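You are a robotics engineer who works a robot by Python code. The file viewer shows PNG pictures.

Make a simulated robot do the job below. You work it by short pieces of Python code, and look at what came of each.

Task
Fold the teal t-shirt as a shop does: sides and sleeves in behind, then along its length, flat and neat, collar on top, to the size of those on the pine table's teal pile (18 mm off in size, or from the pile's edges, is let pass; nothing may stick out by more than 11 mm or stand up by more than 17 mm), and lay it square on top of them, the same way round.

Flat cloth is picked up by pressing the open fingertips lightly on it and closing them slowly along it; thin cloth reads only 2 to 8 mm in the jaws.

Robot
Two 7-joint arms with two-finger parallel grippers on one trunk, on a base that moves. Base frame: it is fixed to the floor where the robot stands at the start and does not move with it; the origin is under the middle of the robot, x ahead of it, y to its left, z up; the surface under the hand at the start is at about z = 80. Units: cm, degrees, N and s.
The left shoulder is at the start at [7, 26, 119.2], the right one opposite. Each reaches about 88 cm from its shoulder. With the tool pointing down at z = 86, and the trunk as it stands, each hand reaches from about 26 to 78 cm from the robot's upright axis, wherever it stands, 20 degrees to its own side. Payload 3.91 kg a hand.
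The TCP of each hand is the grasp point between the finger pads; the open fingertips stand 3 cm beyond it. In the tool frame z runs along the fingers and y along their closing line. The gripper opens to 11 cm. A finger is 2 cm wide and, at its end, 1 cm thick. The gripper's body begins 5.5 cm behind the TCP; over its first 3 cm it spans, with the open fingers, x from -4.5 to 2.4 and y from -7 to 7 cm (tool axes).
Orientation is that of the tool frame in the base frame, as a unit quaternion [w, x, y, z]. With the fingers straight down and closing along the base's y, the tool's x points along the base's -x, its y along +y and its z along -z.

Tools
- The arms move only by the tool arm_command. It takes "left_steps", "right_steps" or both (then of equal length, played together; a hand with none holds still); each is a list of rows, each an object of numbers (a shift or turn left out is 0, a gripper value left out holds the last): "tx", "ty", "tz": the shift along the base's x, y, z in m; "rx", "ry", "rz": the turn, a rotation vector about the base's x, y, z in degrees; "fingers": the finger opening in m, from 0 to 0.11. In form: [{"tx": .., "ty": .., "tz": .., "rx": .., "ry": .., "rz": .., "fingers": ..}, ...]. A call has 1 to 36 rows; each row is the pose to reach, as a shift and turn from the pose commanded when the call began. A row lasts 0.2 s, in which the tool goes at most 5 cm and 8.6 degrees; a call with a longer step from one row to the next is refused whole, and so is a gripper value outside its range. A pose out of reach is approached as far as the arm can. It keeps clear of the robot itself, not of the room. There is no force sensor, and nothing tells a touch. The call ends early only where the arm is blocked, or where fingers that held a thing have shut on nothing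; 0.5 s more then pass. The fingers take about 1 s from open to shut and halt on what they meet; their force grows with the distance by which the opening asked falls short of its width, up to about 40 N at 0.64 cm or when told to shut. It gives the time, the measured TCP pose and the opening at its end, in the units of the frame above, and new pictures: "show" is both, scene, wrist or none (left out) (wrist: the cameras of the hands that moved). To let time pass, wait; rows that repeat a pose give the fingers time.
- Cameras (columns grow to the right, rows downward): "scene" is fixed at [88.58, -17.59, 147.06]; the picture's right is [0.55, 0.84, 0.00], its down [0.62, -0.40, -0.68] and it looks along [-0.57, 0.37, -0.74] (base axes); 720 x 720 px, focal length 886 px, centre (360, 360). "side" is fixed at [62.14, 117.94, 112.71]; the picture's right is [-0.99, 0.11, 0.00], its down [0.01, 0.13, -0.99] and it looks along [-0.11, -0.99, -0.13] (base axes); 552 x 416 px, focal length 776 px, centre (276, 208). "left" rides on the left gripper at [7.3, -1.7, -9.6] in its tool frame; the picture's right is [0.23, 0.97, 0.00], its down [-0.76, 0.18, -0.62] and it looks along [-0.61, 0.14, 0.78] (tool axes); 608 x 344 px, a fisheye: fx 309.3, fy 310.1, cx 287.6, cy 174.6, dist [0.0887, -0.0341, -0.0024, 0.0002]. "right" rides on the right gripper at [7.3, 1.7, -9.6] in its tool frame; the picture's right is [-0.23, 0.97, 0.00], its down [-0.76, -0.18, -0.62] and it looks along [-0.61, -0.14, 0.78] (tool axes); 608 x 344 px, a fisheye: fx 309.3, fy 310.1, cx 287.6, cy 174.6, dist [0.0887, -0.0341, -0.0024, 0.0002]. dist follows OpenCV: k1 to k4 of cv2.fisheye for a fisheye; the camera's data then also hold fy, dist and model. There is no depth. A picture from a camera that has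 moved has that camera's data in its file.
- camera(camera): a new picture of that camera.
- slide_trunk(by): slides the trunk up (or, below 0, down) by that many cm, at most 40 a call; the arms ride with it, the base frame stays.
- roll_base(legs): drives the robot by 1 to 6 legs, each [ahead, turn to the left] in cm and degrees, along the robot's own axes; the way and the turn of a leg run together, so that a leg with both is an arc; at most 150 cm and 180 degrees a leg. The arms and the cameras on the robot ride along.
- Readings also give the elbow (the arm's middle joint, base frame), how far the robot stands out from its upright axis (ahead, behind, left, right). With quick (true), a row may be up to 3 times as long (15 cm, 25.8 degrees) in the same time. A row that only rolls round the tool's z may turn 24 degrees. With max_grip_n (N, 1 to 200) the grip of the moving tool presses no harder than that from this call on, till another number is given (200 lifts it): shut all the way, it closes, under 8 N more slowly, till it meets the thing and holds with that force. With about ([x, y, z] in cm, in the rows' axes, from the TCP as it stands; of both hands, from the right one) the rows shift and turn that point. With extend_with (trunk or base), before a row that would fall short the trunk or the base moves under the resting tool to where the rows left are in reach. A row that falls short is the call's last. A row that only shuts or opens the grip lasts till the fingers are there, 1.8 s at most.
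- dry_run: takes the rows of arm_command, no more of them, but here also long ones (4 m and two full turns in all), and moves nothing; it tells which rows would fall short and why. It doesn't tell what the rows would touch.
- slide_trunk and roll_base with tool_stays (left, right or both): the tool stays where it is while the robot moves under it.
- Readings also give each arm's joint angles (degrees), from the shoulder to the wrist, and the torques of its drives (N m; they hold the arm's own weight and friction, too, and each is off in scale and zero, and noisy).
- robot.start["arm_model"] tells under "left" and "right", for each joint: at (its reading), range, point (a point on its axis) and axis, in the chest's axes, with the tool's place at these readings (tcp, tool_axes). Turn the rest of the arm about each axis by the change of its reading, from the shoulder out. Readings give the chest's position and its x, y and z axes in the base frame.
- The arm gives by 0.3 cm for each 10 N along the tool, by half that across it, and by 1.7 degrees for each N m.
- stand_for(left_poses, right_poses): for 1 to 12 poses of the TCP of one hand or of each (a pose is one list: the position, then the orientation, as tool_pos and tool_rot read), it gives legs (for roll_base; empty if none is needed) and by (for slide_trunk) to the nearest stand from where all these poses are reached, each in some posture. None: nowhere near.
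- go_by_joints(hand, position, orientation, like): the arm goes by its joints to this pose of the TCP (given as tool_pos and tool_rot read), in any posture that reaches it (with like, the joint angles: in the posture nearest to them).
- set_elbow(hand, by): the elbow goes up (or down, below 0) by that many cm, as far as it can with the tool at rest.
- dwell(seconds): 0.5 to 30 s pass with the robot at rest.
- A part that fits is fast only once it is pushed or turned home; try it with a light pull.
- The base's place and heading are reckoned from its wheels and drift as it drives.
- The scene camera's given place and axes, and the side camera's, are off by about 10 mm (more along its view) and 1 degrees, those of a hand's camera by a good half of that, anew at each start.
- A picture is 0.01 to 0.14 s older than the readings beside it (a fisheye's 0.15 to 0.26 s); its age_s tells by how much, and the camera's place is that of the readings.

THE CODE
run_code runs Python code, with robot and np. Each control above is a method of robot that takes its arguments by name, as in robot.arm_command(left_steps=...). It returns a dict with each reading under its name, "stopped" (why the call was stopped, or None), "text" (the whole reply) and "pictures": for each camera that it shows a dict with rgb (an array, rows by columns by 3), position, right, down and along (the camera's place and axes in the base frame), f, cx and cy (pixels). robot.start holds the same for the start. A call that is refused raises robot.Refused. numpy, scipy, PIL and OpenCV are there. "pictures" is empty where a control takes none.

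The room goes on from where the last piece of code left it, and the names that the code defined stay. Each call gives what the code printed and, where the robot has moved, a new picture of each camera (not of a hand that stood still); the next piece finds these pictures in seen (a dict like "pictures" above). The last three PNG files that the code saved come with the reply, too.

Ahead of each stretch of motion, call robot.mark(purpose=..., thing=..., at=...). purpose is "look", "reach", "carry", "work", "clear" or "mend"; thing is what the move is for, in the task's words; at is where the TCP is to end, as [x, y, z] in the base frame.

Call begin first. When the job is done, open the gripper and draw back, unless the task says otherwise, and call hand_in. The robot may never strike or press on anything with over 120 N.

Request:
begin()

```text
The code runs in /workdir/runs/start0.
t: 0.0
left_tool_pos: [52.0, 33.41, 108.26]
left_tool_rot: [0.0, 0.0, 1.0, 0.0]
left_opening: 11.0
left_joint angles: [131.7, 37.1, -129.3, 102.1, -72.0, 29.1, 148.2]
left_joint torques: [19.32, -2.51, 6.64, -4.35, 0.13, 0.08, 0.14]
left_elbow: [31.9, 46.9, 138.8]
right_tool_pos: [38.01, -6.97, 113.33]
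right_tool_rot: [-0.001, 0.0, 1.0, 0.0]
right_opening: 11.0
right_joint angles: [147.6, 7.9, -120.3, 122.6, -41.3, 37.9, -154.1]
right_joint torques: [13.11, 4.57, 3.79, -5.17, 0.03, 0.0, 0.07]
right_elbow: [28.6, -28.6, 150.3]
trunk travel left (down, up): [-70.2, 23.8]
robot x, y, heading: [0.28, 0.14, 0.1]
stands out: [57.0, 28.0, 55.0, 36.0]
chest position: [0.02, 0.01, 119.22]
chest axes: [[1.0, 0.0, -0.0002], [0.0, 1.0, -0.0001], [0.0002, 0.0001, 1.0]]
at 0 s; pictures: scene, right, left, side
```

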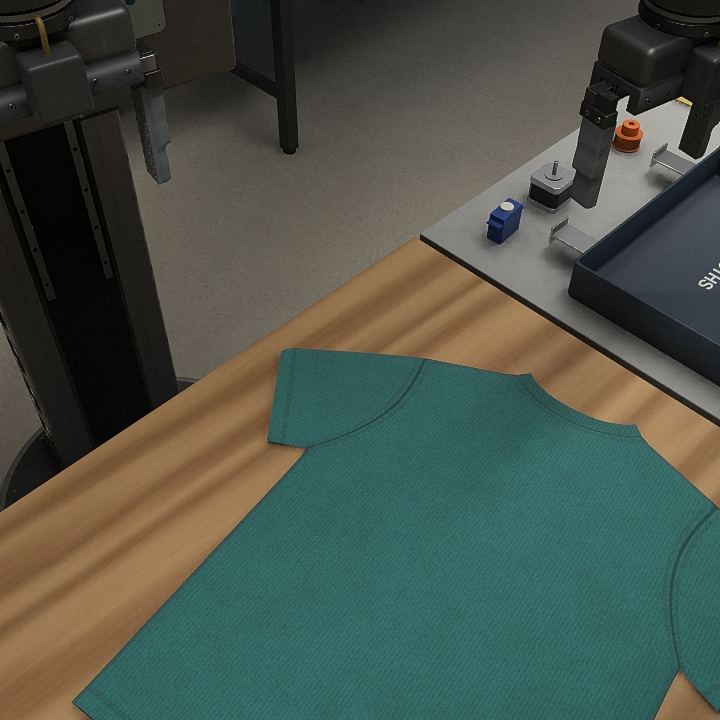

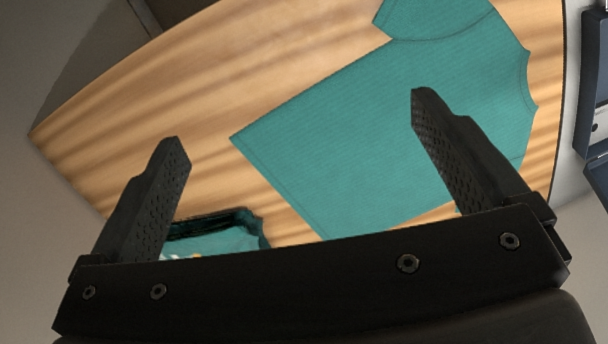

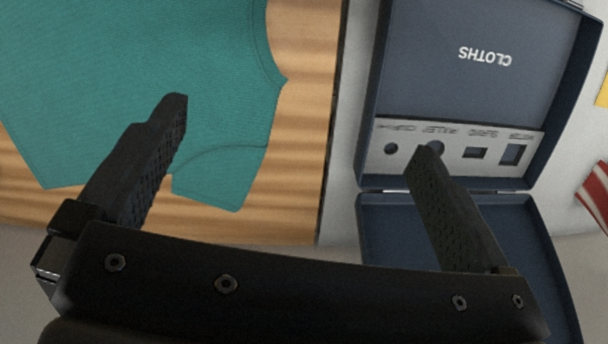

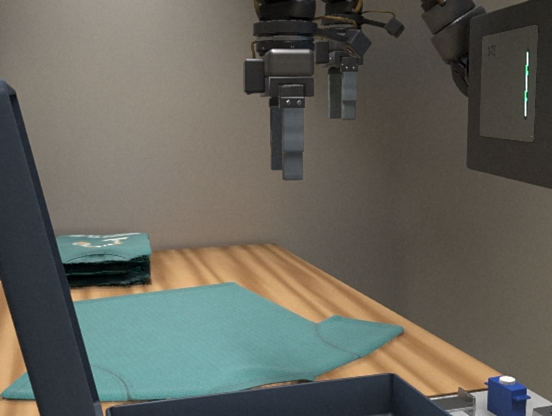

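```python
import numpy as np, cv2, json
from PIL import Image
st=robot.start
print(st.keys())
for k,v in st['pictures'].items():
    print(k,{a:(b if a!='rgb' else b.shape) for a,b in v.items()})
print(st['arm_model'])
print(st['text'])
P0=st['pictures']
for k in ['right','left','side']:
    im=Image.fromarray(P0[k]['rgb']); im=im.resize((im.width*2,im.height*2),Image.LANCZOS); im.save(f'{k}0.png')
```

```text
dict_keys(['stopped', 'text', 't', 'left_tool_pos', 'left_tool_rot', 'left_opening', 'left_joint angles', 'left_joint torques', 'left_elbow', 'right_tool_pos', 'right_tool_rot', 'right_opening', 'right_joint angles', 'right_joint torques', 'right_elbow', 'trunk travel left (down, up)', 'robot x, y, heading', 'stands out', 'chest position', 'chest axes', 'pictures', 'arm_model'])
scene {'position': array([ 88.58, -17.59, 147.06]), 'right': array([0.5479, 0.8366, 0.    ]), 'down': array([ 0.6167, -0.4039, -0.6756]), 'along': array([-0.5652,  0.3702, -0.7372]), 'f': 886.2, 'cx': 360.0, 'cy': 360.0, 'age_s': 0.083, 'rgb': (720, 720, 3)}
right {'position': array([ 30.77,  -5.28, 122.91]), 'right': array([0.2275, 0.9738, 0.0011]), 'down': array([ 0.7622, -0.1787,  0.6222]), 'along': array([ 0.6061, -0.1407, -0.7828]), 'f': 309.3, 'cx': 287.6, 'cy': 174.6, 'fy': 310.1, 'dist': array([ 0.0887, -0.0341, -0.0024,  0.0002]), 'model': 'fisheye', 'age_s': 0.216, 'rgb': (344, 608, 3)}
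left {'position': array([ 44.76,  31.67, 117.91]), 'right': array([-0.2258,  0.9741,  0.0014]), 'down': array([0.7619, 0.1757, 0.6235]), 'along': array([ 0.6071,  0.1418, -0.7819]), 'f': 309.3, 'cx': 287.6, 'cy': 174.6, 'fy': 310.1, 'dist': array([ 0.0887, -0.0341, -0.0024,  0.0002]), 'model': 'fisheye', 'age_s': 0.24, 'rgb': (344, 608, 3)}
side {'position': array([ 62.14, 117.94, 112.71]), 'right': array([-0.9943,  0.1068,  0.    ]), 'down': array([ 0.0142,  0.1326, -0.9911]), 'along': array([-0.1059, -0.9854, -0.1333]), 'f': 776.3, 'cx': 276.0, 'cy': 208.0, 'age_s': 0.054, 'rgb': (416, 552, 3)}
{'left': {'at': [131.75, 37.09, -129.33, 102.11, -72.04, 29.06, 148.2], 'range': [[-66.0, 170.0], [-23.0, 147.0], [-147.0, 147.0], [2.0, 144.0], [-84.0, 84.0], [-115.0, 115.0], [-172.0, 172.0]], 'point': [[6.98, 18.77, 0.01], [6.98, 26.0, 0.01], [13.73, 32.85, 6.04], [31.88, 46.9, 19.62], [48.76, 31.39, 14.86], [51.96, 33.38, 8.08], [51.96, 33.38, 2.58]], 'axis': [[0.0, -1.0, -0.0001], [-0.666, -0.0001, 0.7459], [-0.5951, -0.603, -0.5314], [0.2301, 0.5056, -0.8315], [-0.7433, -0.4601, -0.4855], [-0.5265, 0.8502, 0.0004], [0.0003, -0.0003, 1.0]], 'slides': [False, False, False, False, False, False, False], 'tcp': [51.96, 33.38, -10.92], 'tool_axes': [[-1.0, 0.0005, 0.0003], [0.0005, 1.0, 0.0003], [-0.0003, 0.0003, -1.0]]}, 'right': {'at': [147.59, 7.93, -120.27, 122.59, -41.28, 37.88, -154.14], 'range': [[-66.0, 170.0], [-23.0, 147.0], [-147.0, 147.0], [2.0, 144.0], [-84.0, 84.0], [-115.0, 115.0], [-172.0, 172.0]], 'point': [[6.98, -18.79, 0.01], [6.98, -26.03, 0.01], [13.0, -27.59, 9.5], [28.58, -28.6, 31.12], [33.72, -9.08, 19.26], [37.99, -7.0, 13.13], [37.99, -7.0, 7.63]], 'axis': [[0.0, -1.0, -0.0001], [0.8443, 0.0001, -0.5359], [0.5308, -0.138, 0.8362], [-0.6919, 0.4992, 0.5216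], [0.7108, 0.3445, 0.6132], [-0.4366, 0.8997, 0.0006], [-0.0012, 0.0001, -1.0]], 'slides': [False, False, False, False, False, False, False], 'tcp': [37.97, -7.0, -5.87], 'tool_axes': [[-1.0, -0.0005, 0.0012], [-0.0005, 1.0, 0.0001], [-0.0012, 0.0001, -1.0]]}}
t: 0.0
left_tool_pos: [52.0, 33.41, 108.26]
left_tool_rot: [0.0, 0.0, 1.0, 0.0]
left_opening: 11.0
left_joint angles: [131.7, 37.1, -129.3, 102.1, -72.0, 29.1, 148.2]
left_joint torques: [19.32, -2.51, 6.64, -4.35, 0.13, 0.08, 0.14]
left_elbow: [31.9, 46.9, 138.8]
right_tool_pos: [38.01, -6.97, 113.33]
right_tool_rot: [-0.001, 0.0, 1.0, 0.0]
right_opening: 11.0
right_joint angles: [147.6, 7.9, -120.3, 122.6, -41.3, 37.9, -154.1]
right_joint torques: [13.11, 4.57, 3.79, -5.17, 0.03, 0.0, 0.07]
right_elbow: [28.6, -28.6, 150.3]
trunk travel left (down, up): [-70.2, 23.8]
robot x, y, heading: [0.28, 0.14, 0.1]
stands out: [57.0, 28.0, 55.0, 36.0]
chest position: [0.02, 0.01, 119.22]
chest axes: [[1.0, 0.0, -0.0002], [0.0, 1.0, -0.0001], [0.0002, 0.0001, 1.0]]
at 0 s; pictures: right0.png, left0.png, side0.png
```

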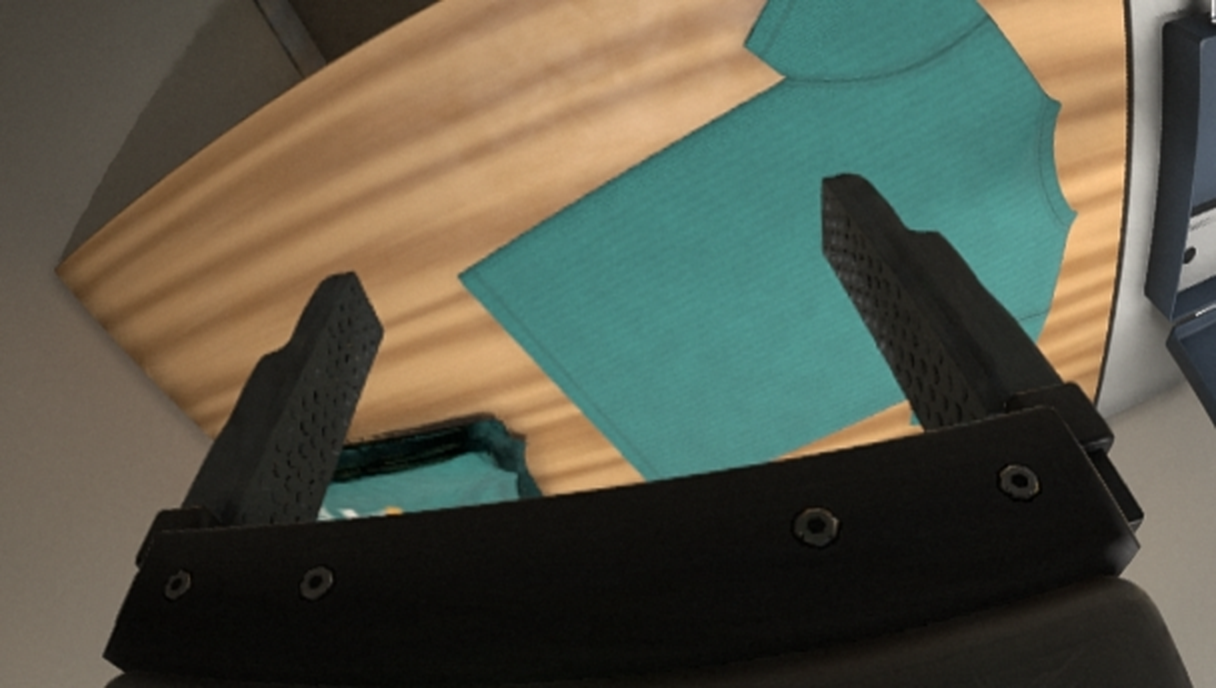

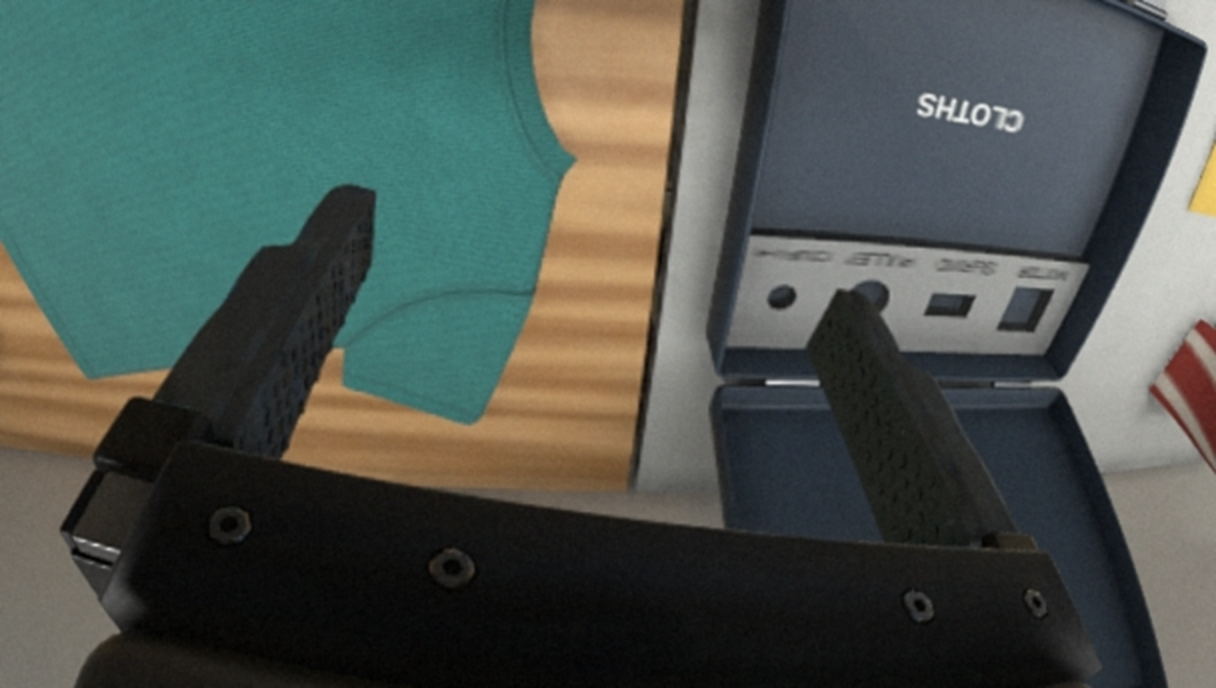

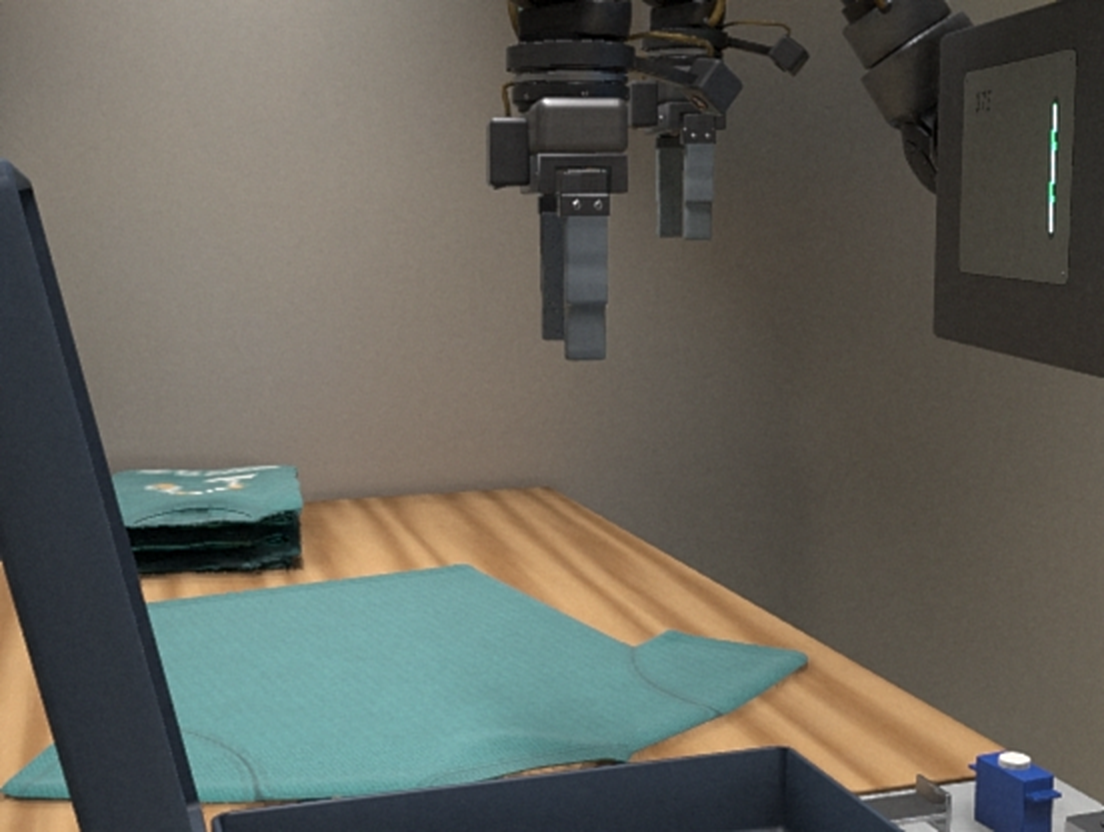

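```python
def proj(cam,P):
    P=np.asarray(P,float); d=P-cam['position']
    x=d@cam['right']; y=d@cam['down']; z=d@cam['along']
    if cam.get('model')=='fisheye':
        r=np.hypot(x,y); th=np.arctan2(r,z); k=cam['dist']
        thd=th*(1+k[0]*th**2+k[1]*th**4+k[2]*th**6+k[3]*th**8)
        s=thd/np.maximum(r,1e-9)
        u=cam['cx']+cam['f']*x*s; v=cam['cy']+cam['fy']*y*s
        bad=th>1.35
    else:
        u=cam['cx']+cam['f']*x/z; v=cam['cy']+cam['f']*y/z; bad=z<=0
    u=np.where(bad,-1e4,u); v=np.where(bad,-1e4,v)
    return np.stack([u,v],-1)
def ray(cam,uv):
    u,v=uv
    if cam.get('model')=='fisheye':
        a=(u-cam['cx'])/cam['f']; b=(v-cam['cy'])/cam['fy']; thd=np.hypot(a,b); k=cam['dist']; th=thd
        for i in range(30):
            f=th*(1+k[0]*th**2+k[1]*th**4+k[2]*th**6+k[3]*th**8)-thd
            df=1+3*k[0]*th**2+5*k[1]*th**4+7*k[2]*th**6+9*k[3]*th**8
            th-=f/df
        s=np.sin(th)/max(thd,1e-9)
        d=a*s*cam['right']+b*s*cam['down']+np.cos(th)*cam['along']
    else:
        d=(u-cam['cx'])/cam['f']*cam['right']+(v-cam['cy'])/cam['f']*cam['down']+cam['along']
    return d/np.linalg.norm(d)
def onz(cam,uv,z=80.):
    d=ray(cam,uv); t=(z-cam['position'][2])/d[2]; return cam['position']+t*d
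def ortho(cam,z=80.,xr=(15,105),yr=(-90,40),s=8,grid=True):
    # image: up=+x, left=+y
    xs=np.arange(xr[1],xr[0],-1/s); ys=np.arange(yr[1],yr[0],-1/s)
    X,Y=np.meshgrid(xs,ys,indexing='ij')
    uv=proj(cam,np.stack([X,Y,np.full_like(X,z)],-1)).astype(np.float32)
    im=cv2.remap(cam['rgb'],uv[...,0],uv[...,1],cv2.INTER_CUBIC)
    im=np.ascontiguousarray(im)
    if grid:
        ov=im.copy()
        for x in range(int(np.ceil(xr[0]/10))*10,int(xr[1])+1,10):
            r=int(round((xr[1]-x)*s)); cv2.line(ov,(0,r),(im.shape[1],r),(255,255,255),1); cv2.putText(im,str(x),(2,r-2),0,0.45,(255,255,0),1); cv2.putText(ov,str(x),(2,r-2),0,0.45,(255,255,0),1)
        for y in range(int(np.ceil(yr[0]/10))*10,int(yr[1])+1,10):
            c=int(round((yr[1]-y)*s)); cv2.line(ov,(c,0),(c,im.shape[0]),(255,255,255),1); cv2.putText(im,str(y),(c+2,12),0,0.45,(255,255,0),1); cv2.putText(ov,str(y),(c+2,12),0,0.45,(255,255,0),1)
        im=cv2.addWeighted(im,0.7,ov,0.3,0)
    return im
def save(im,n): Image.fromarray(im).save(n)
for k in ['scene','right','left']:
    save(ortho(P0[k]),f'o_{k}.png')
```

```text
at 0 s; pictures: o_scene.png, o_right.png, o_left.png
```

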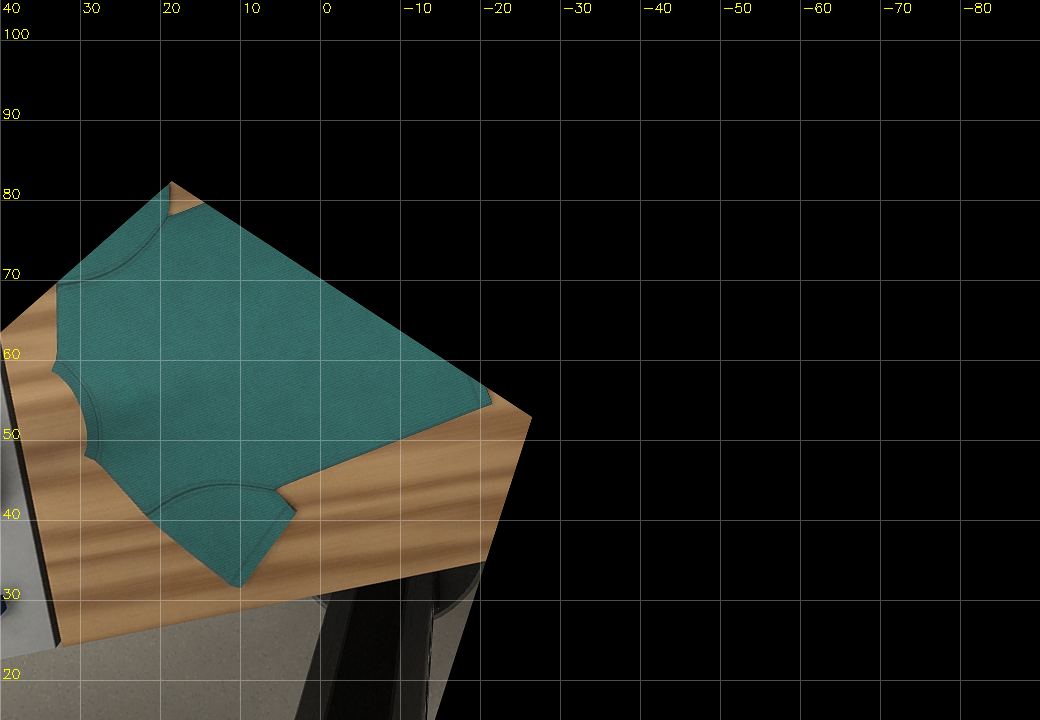

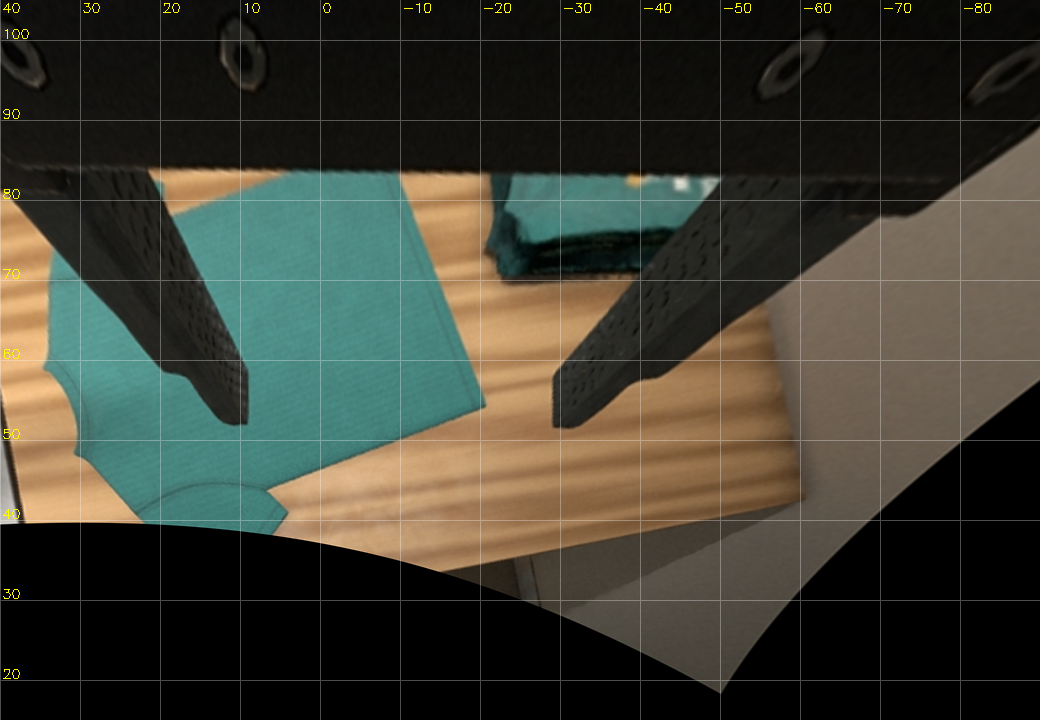

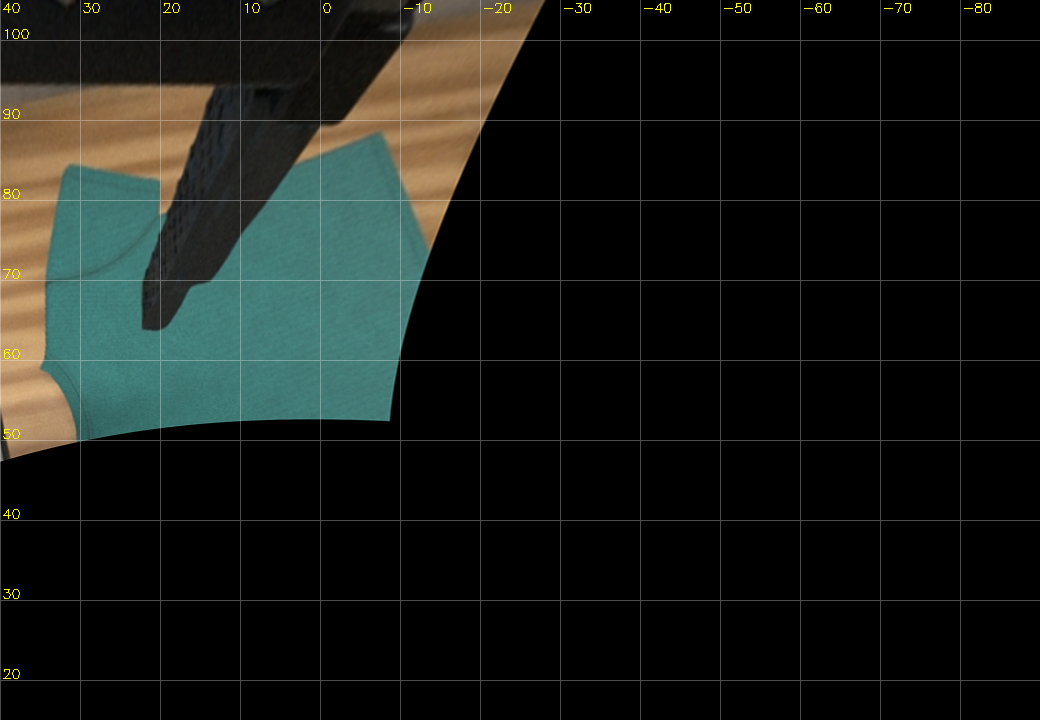

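```python
def crop(cam,box,s,n,gain=1.0):
    im=Image.fromarray(np.clip(cam['rgb'].astype(float)*gain,0,255).astype(np.uint8)).crop(box); im=im.resize((im.width*s,im.height*s),Image.BICUBIC); im.save(n)
def avg(name,n=6):
    ps=[robot.camera(camera=name)['pictures'][name] for i in range(n)]
    c=dict(ps[-1]); c['rgb']=np.mean([p['rgb'].astype(float) for p in ps],0).round().astype(np.uint8); return c
S0=avg('side'); R0=avg('right'); L0=avg('left'); C0=avg('scene')
crop(S0,(40,215,180,305),8,'a.png',1.5)
crop(S0,(0,270,420,416),3,'b.png',1.2)
crop(R0,(140,180,300,280),7,'c.png',1.5)
```

```text
at 0 s; pictures: a.png, b.png, c.png
```

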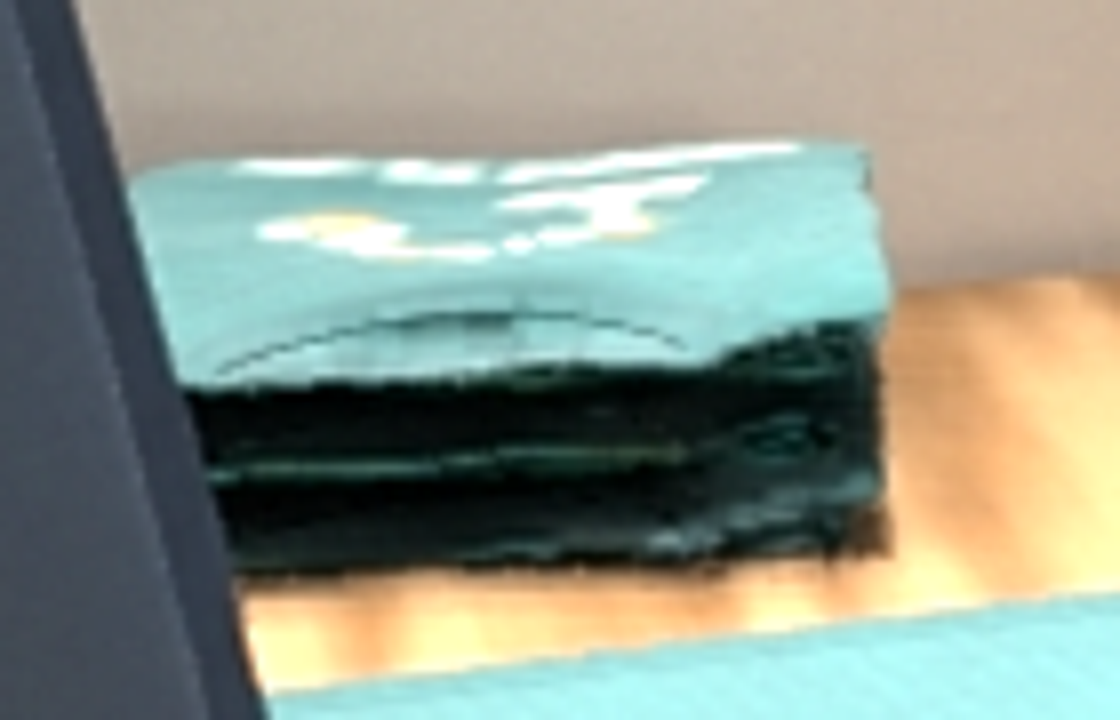

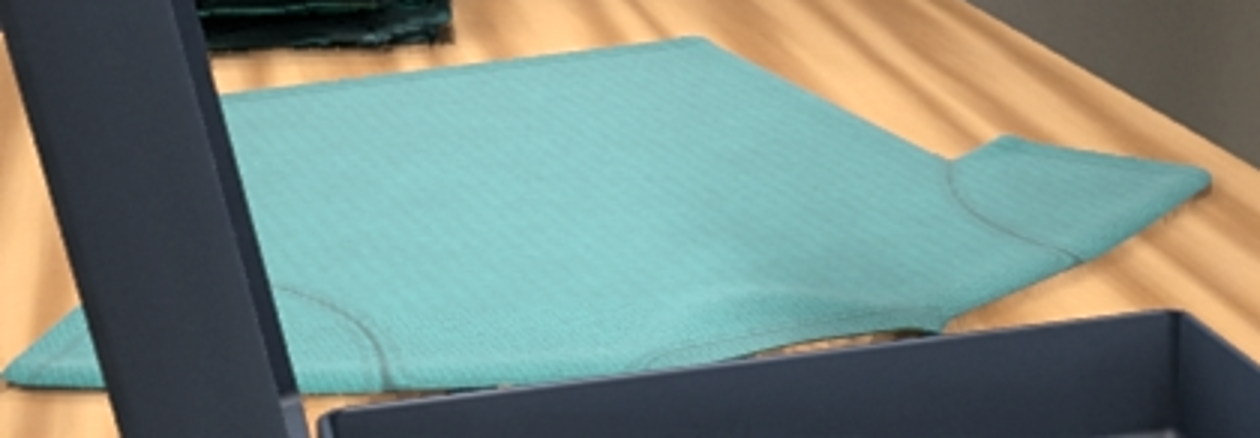

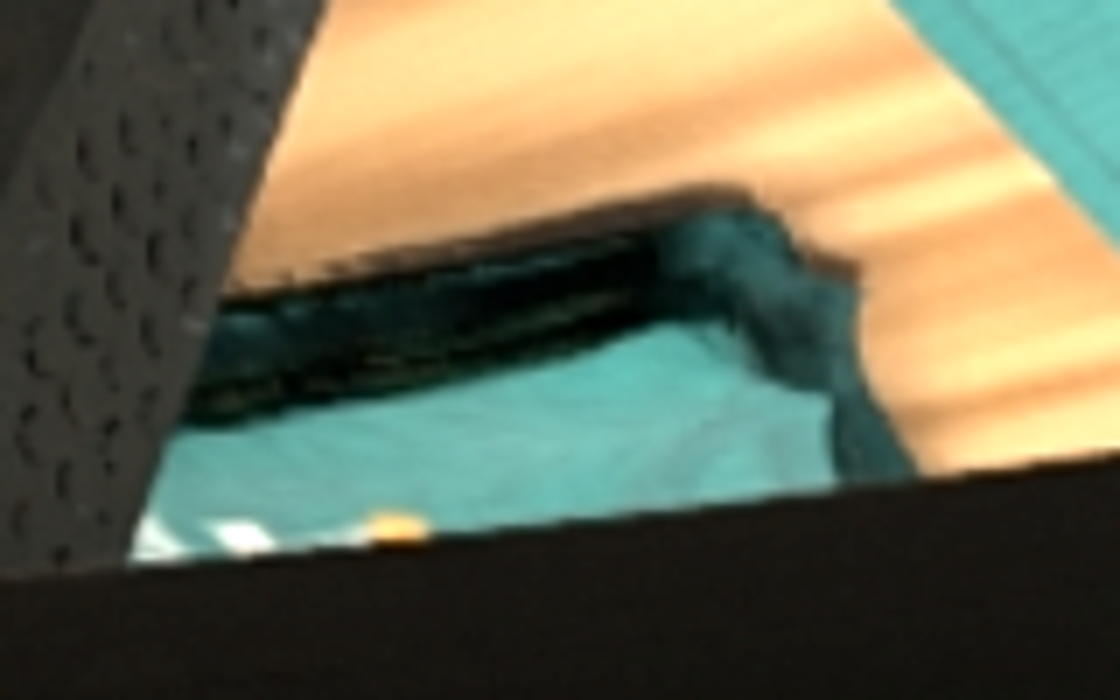

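```python
def tiles(cam,pts,r=14,s=8,gain=1.3,cols=5):
    out=[]
    for n,(u,v) in pts.items():
        M=np.array([[s,0,-(u-r)*s],[0,s,-(v-r)*s]],float)
        t=cv2.warpAffine(np.clip(cam['rgb']*float(gain),0,255).astype(np.uint8),M,(2*r*s,2*r*s),flags=cv2.INTER_CUBIC)
        cv2.drawMarker(t,(r*s,r*s),(255,0,0),cv2.MARKER_CROSS,14,1)
        cv2.putText(t,f'{n} {u:.1f},{v:.1f}',(3,14),0,0.45,(255,255,0),1); cv2.rectangle(t,(0,0),(2*r*s-1,2*r*s-1),(0,0,0),1); out.append(t)
    while len(out)%cols: out.append(np.zeros_like(out[0]))
    return np.vstack([np.hstack(out[i:i+cols]) for i in range(0,len(out),cols)])
fc={'hemN':(72,702),'pitN':(305,448),'slvNb':(267,442),'slvNt':(283,349),'shN':(427,359),'colN':(531,373),'colF':(636,425),'pitF':(680,670),'shF':(717,508),'tabNL':(418,237)}
fr={'hemN':(229,138),'pitN':(392,39),'slvNb':(372,22),'colN':(530,51),'colF':(538,106),'tabNR':(27,135),'shN':(494,9),'shF':(522,156)}
fl={'hemF':(45,189),'pitF':(172,174),'slvFb':(171,193),'slvFt':(238,212),'shF':(266,146),'colF':(288,79),'tabFL':(314,245)}
fs={'hemN':(234,282),'pitN':(316,323),'slvNb':(334,315),'slvNt':(404,329),'colN':(314,380),'tabNR':(273,243),'shN':(361,357),'shF':(129,399),'slvFt':(1,396)}
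save(tiles(C0,fc),'a.png'); save(np.vstack([tiles(R0,fr),tiles(L0,fl)]),'b.png'); save(tiles(S0,fs),'c.png')
```

```text
at 0 s; pictures: a.png, b.png, c.png
```

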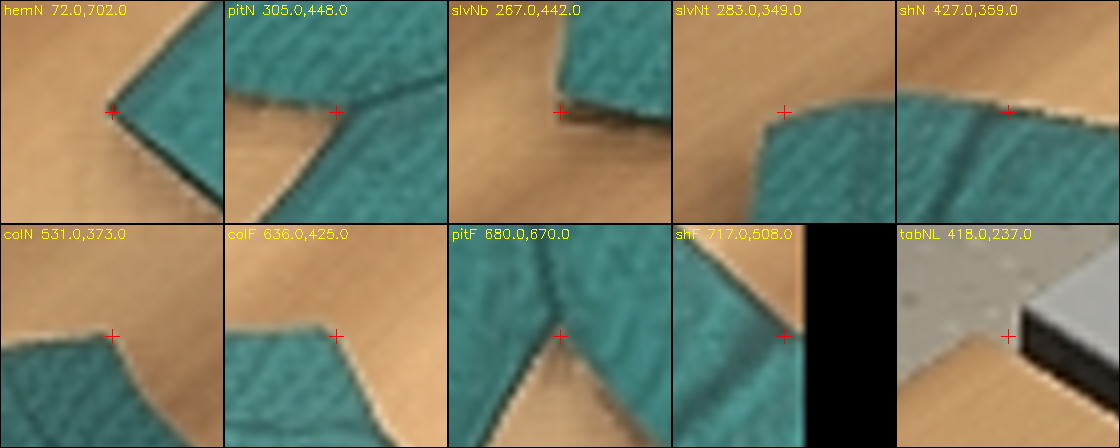

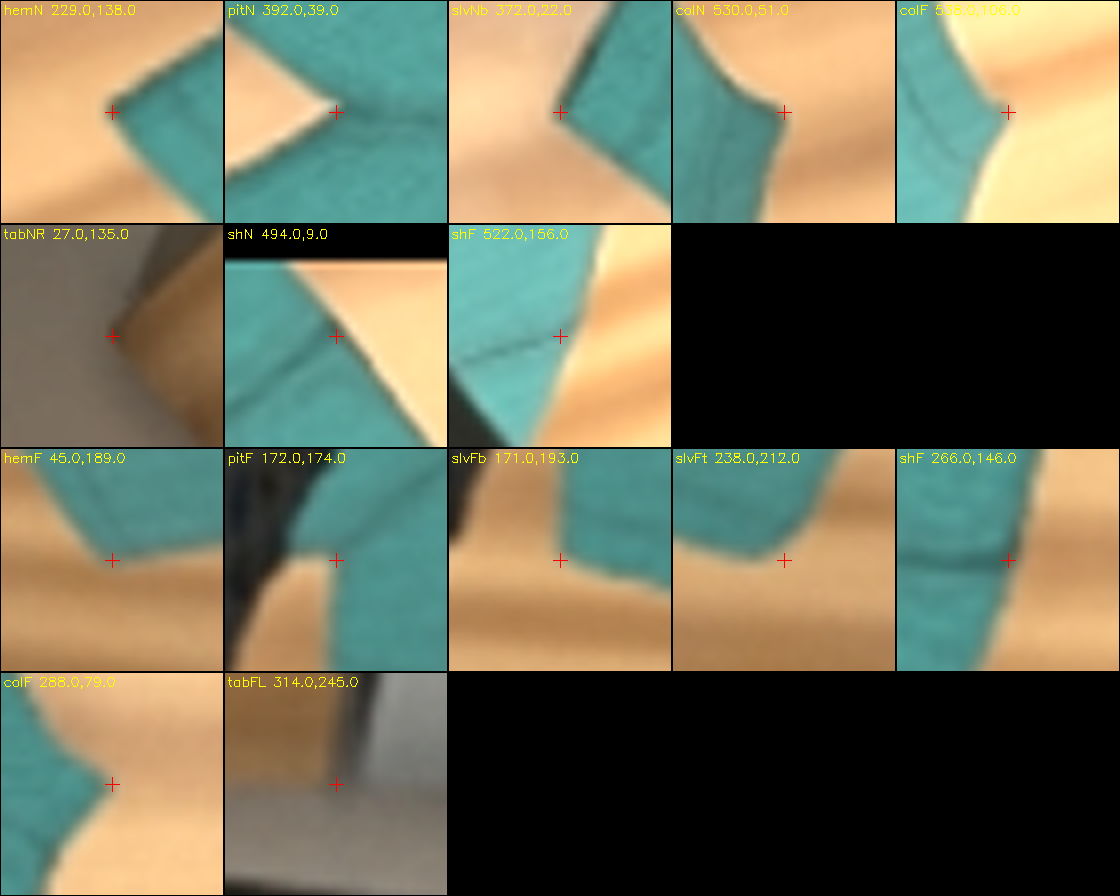

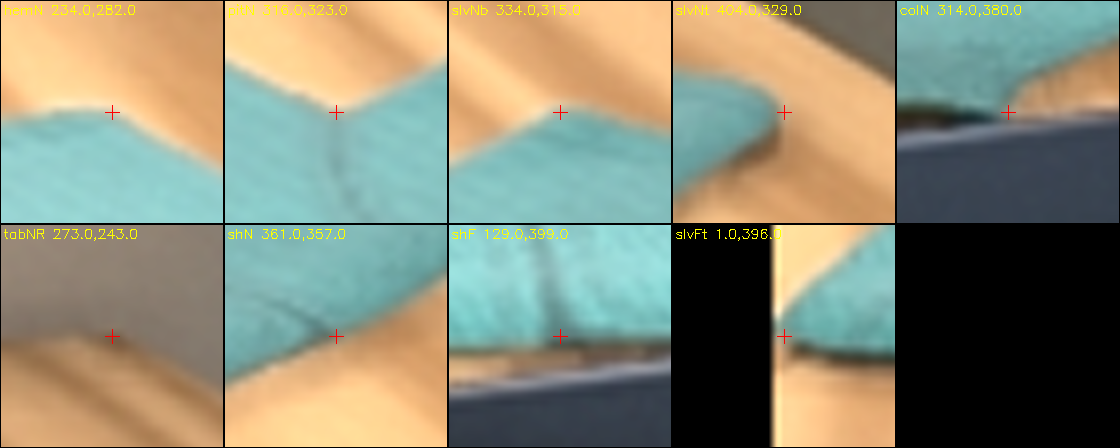

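```python
from scipy.spatial.transform import Rotation as Rot
def Rq(q): return Rot.from_quat([q[1],q[2],q[3],q[0]])
def tipcorners(pos,q,op):
    R=Rq(q); out={}
    for sy in (1,-1):
        out[sy]=np.array([np.array(pos)+R.apply([sx,sy*(op/2+t),3]) for sx,t in [(1,0),(-1,0),(-1,1),(1,1)]])
    return out
def tiptile(cam,C,r=26,s=6,gain=1.8):
    uv=proj(cam,C); u,v=np.round(uv.mean(0))
    M=np.array([[s,0,-(u-r)*s],[0,s,-(v-r)*s]],float)
    t=cv2.warpAffine(np.clip(255*(cam['rgb']/255.)**0.6,0,255).astype(np.uint8),M,(2*r*s,2*r*s),flags=cv2.INTER_CUBIC)
    p=((uv-[u-r,v-r])*s).round().astype(np.int32)
    cv2.polylines(t,[p],True,(255,0,0),1)
    for i,a in enumerate(p): cv2.putText(t,str(i),tuple(a),0,0.35,(0,255,0),1)
    cv2.putText(t,f'origin {u-r:.0f},{v-r:.0f} x{s}',(3,14),0,0.45,(255,255,0),1)
    return t,uv
TL=tipcorners(st['left_tool_pos'],st['left_tool_rot'],11); TR=tipcorners(st['right_tool_pos'],st['right_tool_rot'],11)
rows=[]
for lst in [[(C0,TL[1]),(C0,TL[-1]),(C0,TR[1]),(C0,TR[-1])],[(S0,TL[1]),(S0,TL[-1]),(S0,TR[1]),(S0,TR[-1])],[(L0,TL[1]),(L0,TL[-1]),(R0,TR[1]),(R0,TR[-1])]]:
    r=[]
    for c,C in lst:
        t,uv=tiptile(c,C); r.append(t); print(uv.round(1).tolist())
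    rows.append(np.hstack(r))
save(np.vstack(rows),'a.png')
```

```text
[[684.0, 144.4], [702.6, 156.2], [711.1, 152.3], [692.5, 140.6]]
[[584.8, 188.8], [602.8, 202.0], [593.2, 206.5], [575.2, 193.1]]
[[149.5, 167.6], [161.5, 182.0], [174.8, 177.2], [162.6, 163.0]]
[[-5.6, 221.8], [4.3, 238.3], [-11.2, 243.9], [-20.7, 227.2]]
[[301.6, 176.4], [282.3, 176.6], [283.4, 177.6], [302.9, 177.4]]
[[288.5, 167.7], [271.5, 167.9], [270.6, 167.2], [287.4, 167.1]]
[[354.8, 119.0], [342.1, 119.0], [343.3, 119.2], [356.1, 119.1]]
[[341.3, 117.7], [329.7, 117.8], [328.6, 117.7], [340.2, 117.6]]
[[401.5, 136.8], [385.6, 168.2], [401.9, 171.6], [418.5, 141.1]]
[[174.2, 89.9], [173.1, 127.6], [153.6, 124.2], [153.3, 86.5]]
[[402.0, 90.4], [403.1, 128.2], [422.6, 124.7], [422.9, 86.9]]
[[173.7, 138.1], [189.8, 169.5], [173.4, 172.9], [156.7, 142.4]]
at 0 s; pictures: a.png
```

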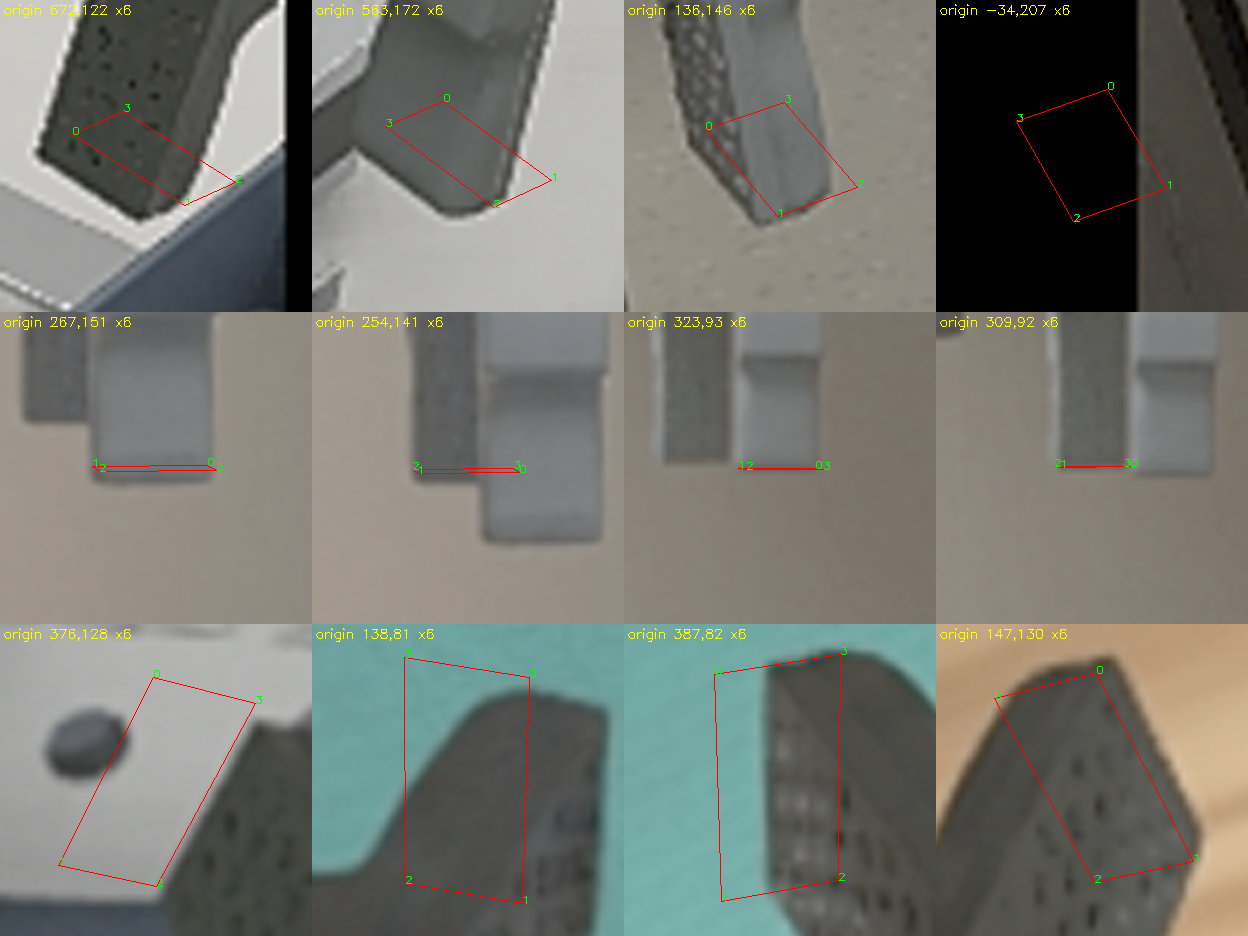

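```python
from scipy.optimize import least_squares
CORR={k:np.zeros(6) for k in ['scene','side','left','right']}
def fix(cam,name,c=None):
    c=CORR[name] if c is None else c
    B=np.stack([cam['right'],cam['down'],cam['along']],1)
    U,_,Vt=np.linalg.svd(B); B=U@Vt
    B2=B@Rot.from_rotvec(np.radians(c[3:])).as_matrix()
    o=dict(cam); o['position']=cam['position']+B@c[:3]; o['right'],o['down'],o['along']=B2[:,0],B2[:,1],B2[:,2]; return o
fc={'hemN':(71.5,701.5),'pitN':(307,447.5),'slvNb':(266.7,441.5),'slvNt':(281,350.7),'shN':(424.8,358.8),'colN':(530.6,372.8),'colF':(635.3,424),'pitF':(679.6,668.5),'shF':(716.5,507.5)}
fr={'hemN':(228.5,137.5),'pitN':(392,38.6),'slvNb':(371.6,22),'colN':(530.3,51),'colF':(537.8,105.8),'tabNR':(27,135),'shN':(494.3,8),'shF':(523.8,155.5)}
fl={'hemF':(44.5,189),'pitF':(172,173.5),'slvFb':(170.8,193),'slvFt':(236.5,211.5),'shF':(266.5,146),'colF':(288,79.3)}
fs={'hemN':(234,282.3),'pitN':(316,323),'slvNb':(333.5,314.8),'slvNt':(403.3,329.5),'colN':(314,380),'tabNR':(272,243.3),'shN':(361,357.3),'shF':(129,400),'slvFt':(0.5,396.5)}
OBS=[('scene',C0,fc,1.0),('right',R0,fr,0.7),('left',L0,fl,0.7),('side',S0,fs,1.0)]
KN=[('scene',C0,TL[1][0],(678.3,147.5)),('scene',C0,TL[1][1],(695,158.7)),('scene',C0,TR[1][0],(147,169.8)),('scene',C0,TR[1][1],(158.7,183.3)),
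('side',S0,TL[1][[0,3]].mean(0),(302.3,179.3)),('side',S0,TL[1][[1,2]].mean(0),(282.6,179.5)),('side',S0,TL[-1][1],(271.4,169.5)),('side',S0,TR[1][[0,3]].mean(0),(355.3,119.2)),('side',S0,TR[1][[1,2]].mean(0),(342.5,119.2)),('side',S0,TR[-1][0],(341,118.2)),('side',S0,TR[-1][1],(329.5,118.2)),
('left',L0,TL[1][0],(418.8,144)),('left',L0,TL[1][1],(403.2,173.2)),('left',L0,TL[-1][0],(187.3,95.3)),('left',L0,TL[-1][1],(186.5,131)),
('right',R0,TR[1][0],(410.8,88.8)),('right',R0,TR[1][1],(411,126.8)),('right',R0,TR[-1][0],(176.5,135.5)),('right',R0,TR[-1][1],(191.5,164.7))]
def BA(OBS,KN,zpri):
    names=sorted({n for o in OBS for n in o[2]}); cams=list(CORR)
    X0=[]
    for n in names:
        o=[o for o in OBS if n in o[2] and o[0]!='side'] or [o for o in OBS if n in o[2]]
        X0.append(onz(fix(o[0][1],o[0][0]),o[0][2][n],80.4))
    x0=np.r_[np.concatenate([CORR[c] for c in cams]),np.ravel(X0),80.]
    def res(x,det=False):
        cs={c:x[6*i:6*i+6] for i,c in enumerate(cams)}; X=dict(zip(names,x[24:-1].reshape(-1,3))); zt=x[-1]; r=[]
        for c in cams:
            sg=np.array([.7,.7,1.2,.7,.7,.7]) if c in('scene','side') else np.array([.4,.4,.6,.45,.45,.45])
            r+=list(cs[c]/sg)
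        for c,cam,f,sg in OBS:
            k=fix(cam,c,cs[c]); e=proj(k,[X[n] for n in f])-np.array(list(f.values())); r+=list(e.ravel()/sg)
            if det: print(c,dict(zip(f,e.round(1).tolist())))
        for c,cam,P,uv in KN:
            e=proj(fix(cam,c,cs[c]),P)-uv; r+=list(e/1.2)
            if det: print(c,e.round(1),end=' ')
        for n in names:
            p=zpri(n)
            if p: r.append((X[n][2]-zt-p[0])/p[1])
        r.append((zt-80)/1.0)
        return np.array(r)
    s=least_squares(res,x0,loss='soft_l1',f_scale=2); res(s.x,True)
    for i,c in enumerate(cams): CORR[c]=s.x[6*i:6*i+6]
    cov=np.linalg.inv(s.jac.T@s.jac)
    print('\nzt',s.x[-1],np.sqrt(cov[-1,-1])); print({c:v.round(2).tolist() for c,v in CORR.items()})
    return dict(zip(names,s.x[24:-1].reshape(-1,3))),s.x[-1]
PTS,ZT=BA(OBS,KN,lambda n:(0,0.05) if n.startswith('tab') else (0.45,0.2))
for n,p in PTS.items(): print(n,p.round(2))
```

```text
scene {'hemN': [0.6, 0.1], 'pitN': [-0.0, 0.5], 'slvNb': [0.0, -1.3], 'slvNt': [0.3, 0.6], 'shN': [0.5, -0.0], 'colN': [-0.7, -0.3], 'colF': [-0.2, 0.8], 'pitF': [-0.1, -0.1], 'shF': [0.0, -0.0]}
right {'hemN': [-0.7, 0.3], 'pitN': [0.1, 0.1], 'slvNb': [-0.5, -0.0], 'colN': [0.3, 0.4], 'colF': [0.8, 0.9], 'tabNR': [-0.0, 0.0], 'shN': [-0.2, -0.6], 'shF': [-0.0, -0.7]}
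left {'hemF': [-0.0, 0.0], 'pitF': [-0.0, 0.3], 'slvFb': [-0.0, 0.0], 'slvFt': [0.0, 0.2], 'shF': [-0.0, 0.2], 'colF': [0.1, -0.7]}
side {'hemN': [0.9, 0.3], 'pitN': [0.8, -0.2], 'slvNb': [-1.6, 1.8], 'slvNt': [0.7, -0.7], 'colN': [-0.3, 0.6], 'tabNR': [-0.0, 0.3], 'shN': [-0.7, -0.3], 'shF': [-0.3, -0.4], 'slvFt': [0.2, -0.0]}
scene [-0.5 -0.1] scene [1.3 0.4] scene [-0.8 -0.6] scene [-0.4  0.2] side [ 0.2 -0.1] side [ 0.5 -0.1] side [0.1 0. ] side [-0.2  0. ] side [-0.2  0.1] side [-0.1 -0.6] side [-0.3 -0.6] left [ 0.1 -1. ] left [-1.4  1. ] left [ 0.9 -1.4] left [-0.3  1.4] right [-0.4 -0.5] right [-0.5 -0.1] right [ 0.3 -1.1] right [1.2 1.8] 
zt 79.69650463158898 0.15443924651247107
{'scene': [-0.23, 0.2, -0.17, 0.26, 0.45, -0.0], 'side': [-0.15, -0.6, 0.01, -0.26, 0.09, 0.1], 'left': [-0.68, -0.36, 0.31, -0.21, -0.36, -0.16], 'right': [-0.28, -0.04, 0.28, -0.52, 0.1, -0.51]}
colF [58.95 34.1  80.14]
colN [48.22 30.05 80.17]
hemF [88.46 -8.04 80.15]
hemN [ 54.74 -21.09  80.19]
pitF [78.23 19.39 80.04]
pitN [43.98  6.16 80.17]
shF [69.7  33.36 80.08]
shN [40.86 22.29 80.18]
slvFb [82.48 19.14 80.15]
slvFt [84.21 30.73 80.06]
slvNb [41.18  3.42 80.27]
slvNt [31.77 10.44 80.11]
tabNR [ 43.69 -61.66  79.7 ]
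at 0 s; pictures: none, as the robot has not moved
```

```python
O=(PTS['hemN']+PTS['hemF'])[:2]/2
cm=(PTS['colN']+PTS['colF'])[:2]/2
V=(cm-O)/np.linalg.norm(cm-O); U=np.array([V[1],-V[0]])
print(O,U,V,np.degrees(np.arctan2(U[1],U[0])))
def uv_(p): return np.array([(np.asarray(p)[:2]-O)@U,(np.asarray(p)[:2]-O)@V])
def W(u,v,z=None):
    p=O+u*U+v*V
    return p if z is None else np.r_[p,z]
for n,p in PTS.items(): print(n,uv_(p).round(1))
def tri(lst):
    A=np.zeros((3,3)); b=np.zeros(3)
    for c,uv in lst:
        d=ray(c,uv); M=np.eye(3)-np.outer(d,d); A+=M; b+=M@c['position']
    X=np.linalg.solve(A,b); return X,[ (proj(c,X)-uv).round(1) for c,uv in lst]
Sf,Rf,Lf,Cf=fix(S0,'side'),fix(R0,'right'),fix(L0,'left'),fix(C0,'scene')
print('top near shoulder',tri([(Sf,(150,254.5)),(Rf,(237,226.5))]))
print('top near collar',tri([(Sf,(129,260.5)),(Rf,(258.5,237))]))
print('orange',tri([(Sf,(118.5,243.5)),(Rf,(197,255.5))]))
for z in (83.5,84,84.5,85):
    print(z,[onz(Sf,p,z).round(1).tolist() for p in [(150,254.5),(148.5,233.5),(57,237.5),(96.9,254.5),(64,263.5)]])
print(onz(Sf,(150.5,284),79.7),onz(Sf,(70,287),79.7))
save(ortho(Sf,84.5,xr=(60,105),yr=(-60,-10),s=14),'a.png')
save(ortho(Rf,84.5,xr=(60,105),yr=(-60,-10),s=14),'b.png')
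```

```text
[ 71.60006935 -14.56587132] [0.93282343 0.36033379] [-0.36033379  0.93282343] 21.12069692030554
colF [ 5.7 50. ]
colN [-5.7 50. ]
hemF [18.1  0. ]
hemN [-18.1  -0. ]
pitF [18.4 29.3]
pitN [-18.3  29.3]
shF [15.5 45.4]
shN [-15.4  45.5]
slvFb [22.3 27.5]
slvFt [28.1 37.7]
slvNb [-21.9  27.7]
slvNt [-28.1  37.7]
tabNR [-43.  -33.9]
top near shoulder (array([ 70.17770649, -24.03741817,  85.24768886]), [array([-0.2, -0.3]), array([-0. , -0.4])])
top near collar (array([ 73.87686216, -21.03650632,  84.97938919]), [array([-0.9, -1.1]), array([-0. , -1.3])])
orange (array([ 76.91195836, -35.22439086,  85.43708395]), [array([-0.4, -0.5]), array([-0. , -0.6])])
83.5 [[70.6, -32.6, 83.5], [72.2, -57.0, 83.5], [91.9, -54.1, 83.5], [80.9, -33.8, 83.5], [85.9, -25.9, 83.5]]
84 [[70.5, -30.1, 84.0], [72.0, -54.1, 84.0], [91.4, -51.2, 84.0], [80.6, -31.3, 84.0], [85.5, -23.5, 84.0]]
84.5 [[70.3, -27.6, 84.5], [71.8, -51.1, 84.5], [90.9, -48.4, 84.5], [80.3, -28.7, 84.5], [85.2, -21.1, 84.5]]
85 [[70.2, -25.0, 85.0], [71.7, -48.2, 85.0], [90.4, -45.5, 85.0], [80.0, -26.2, 85.0], [84.8, -18.7, 85.0]]
[ 70.16220842 -23.81125868  79.7       ] [ 84.59044539 -23.14593206  79.7       ]
at 0 s; pictures: a.png, b.png
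```

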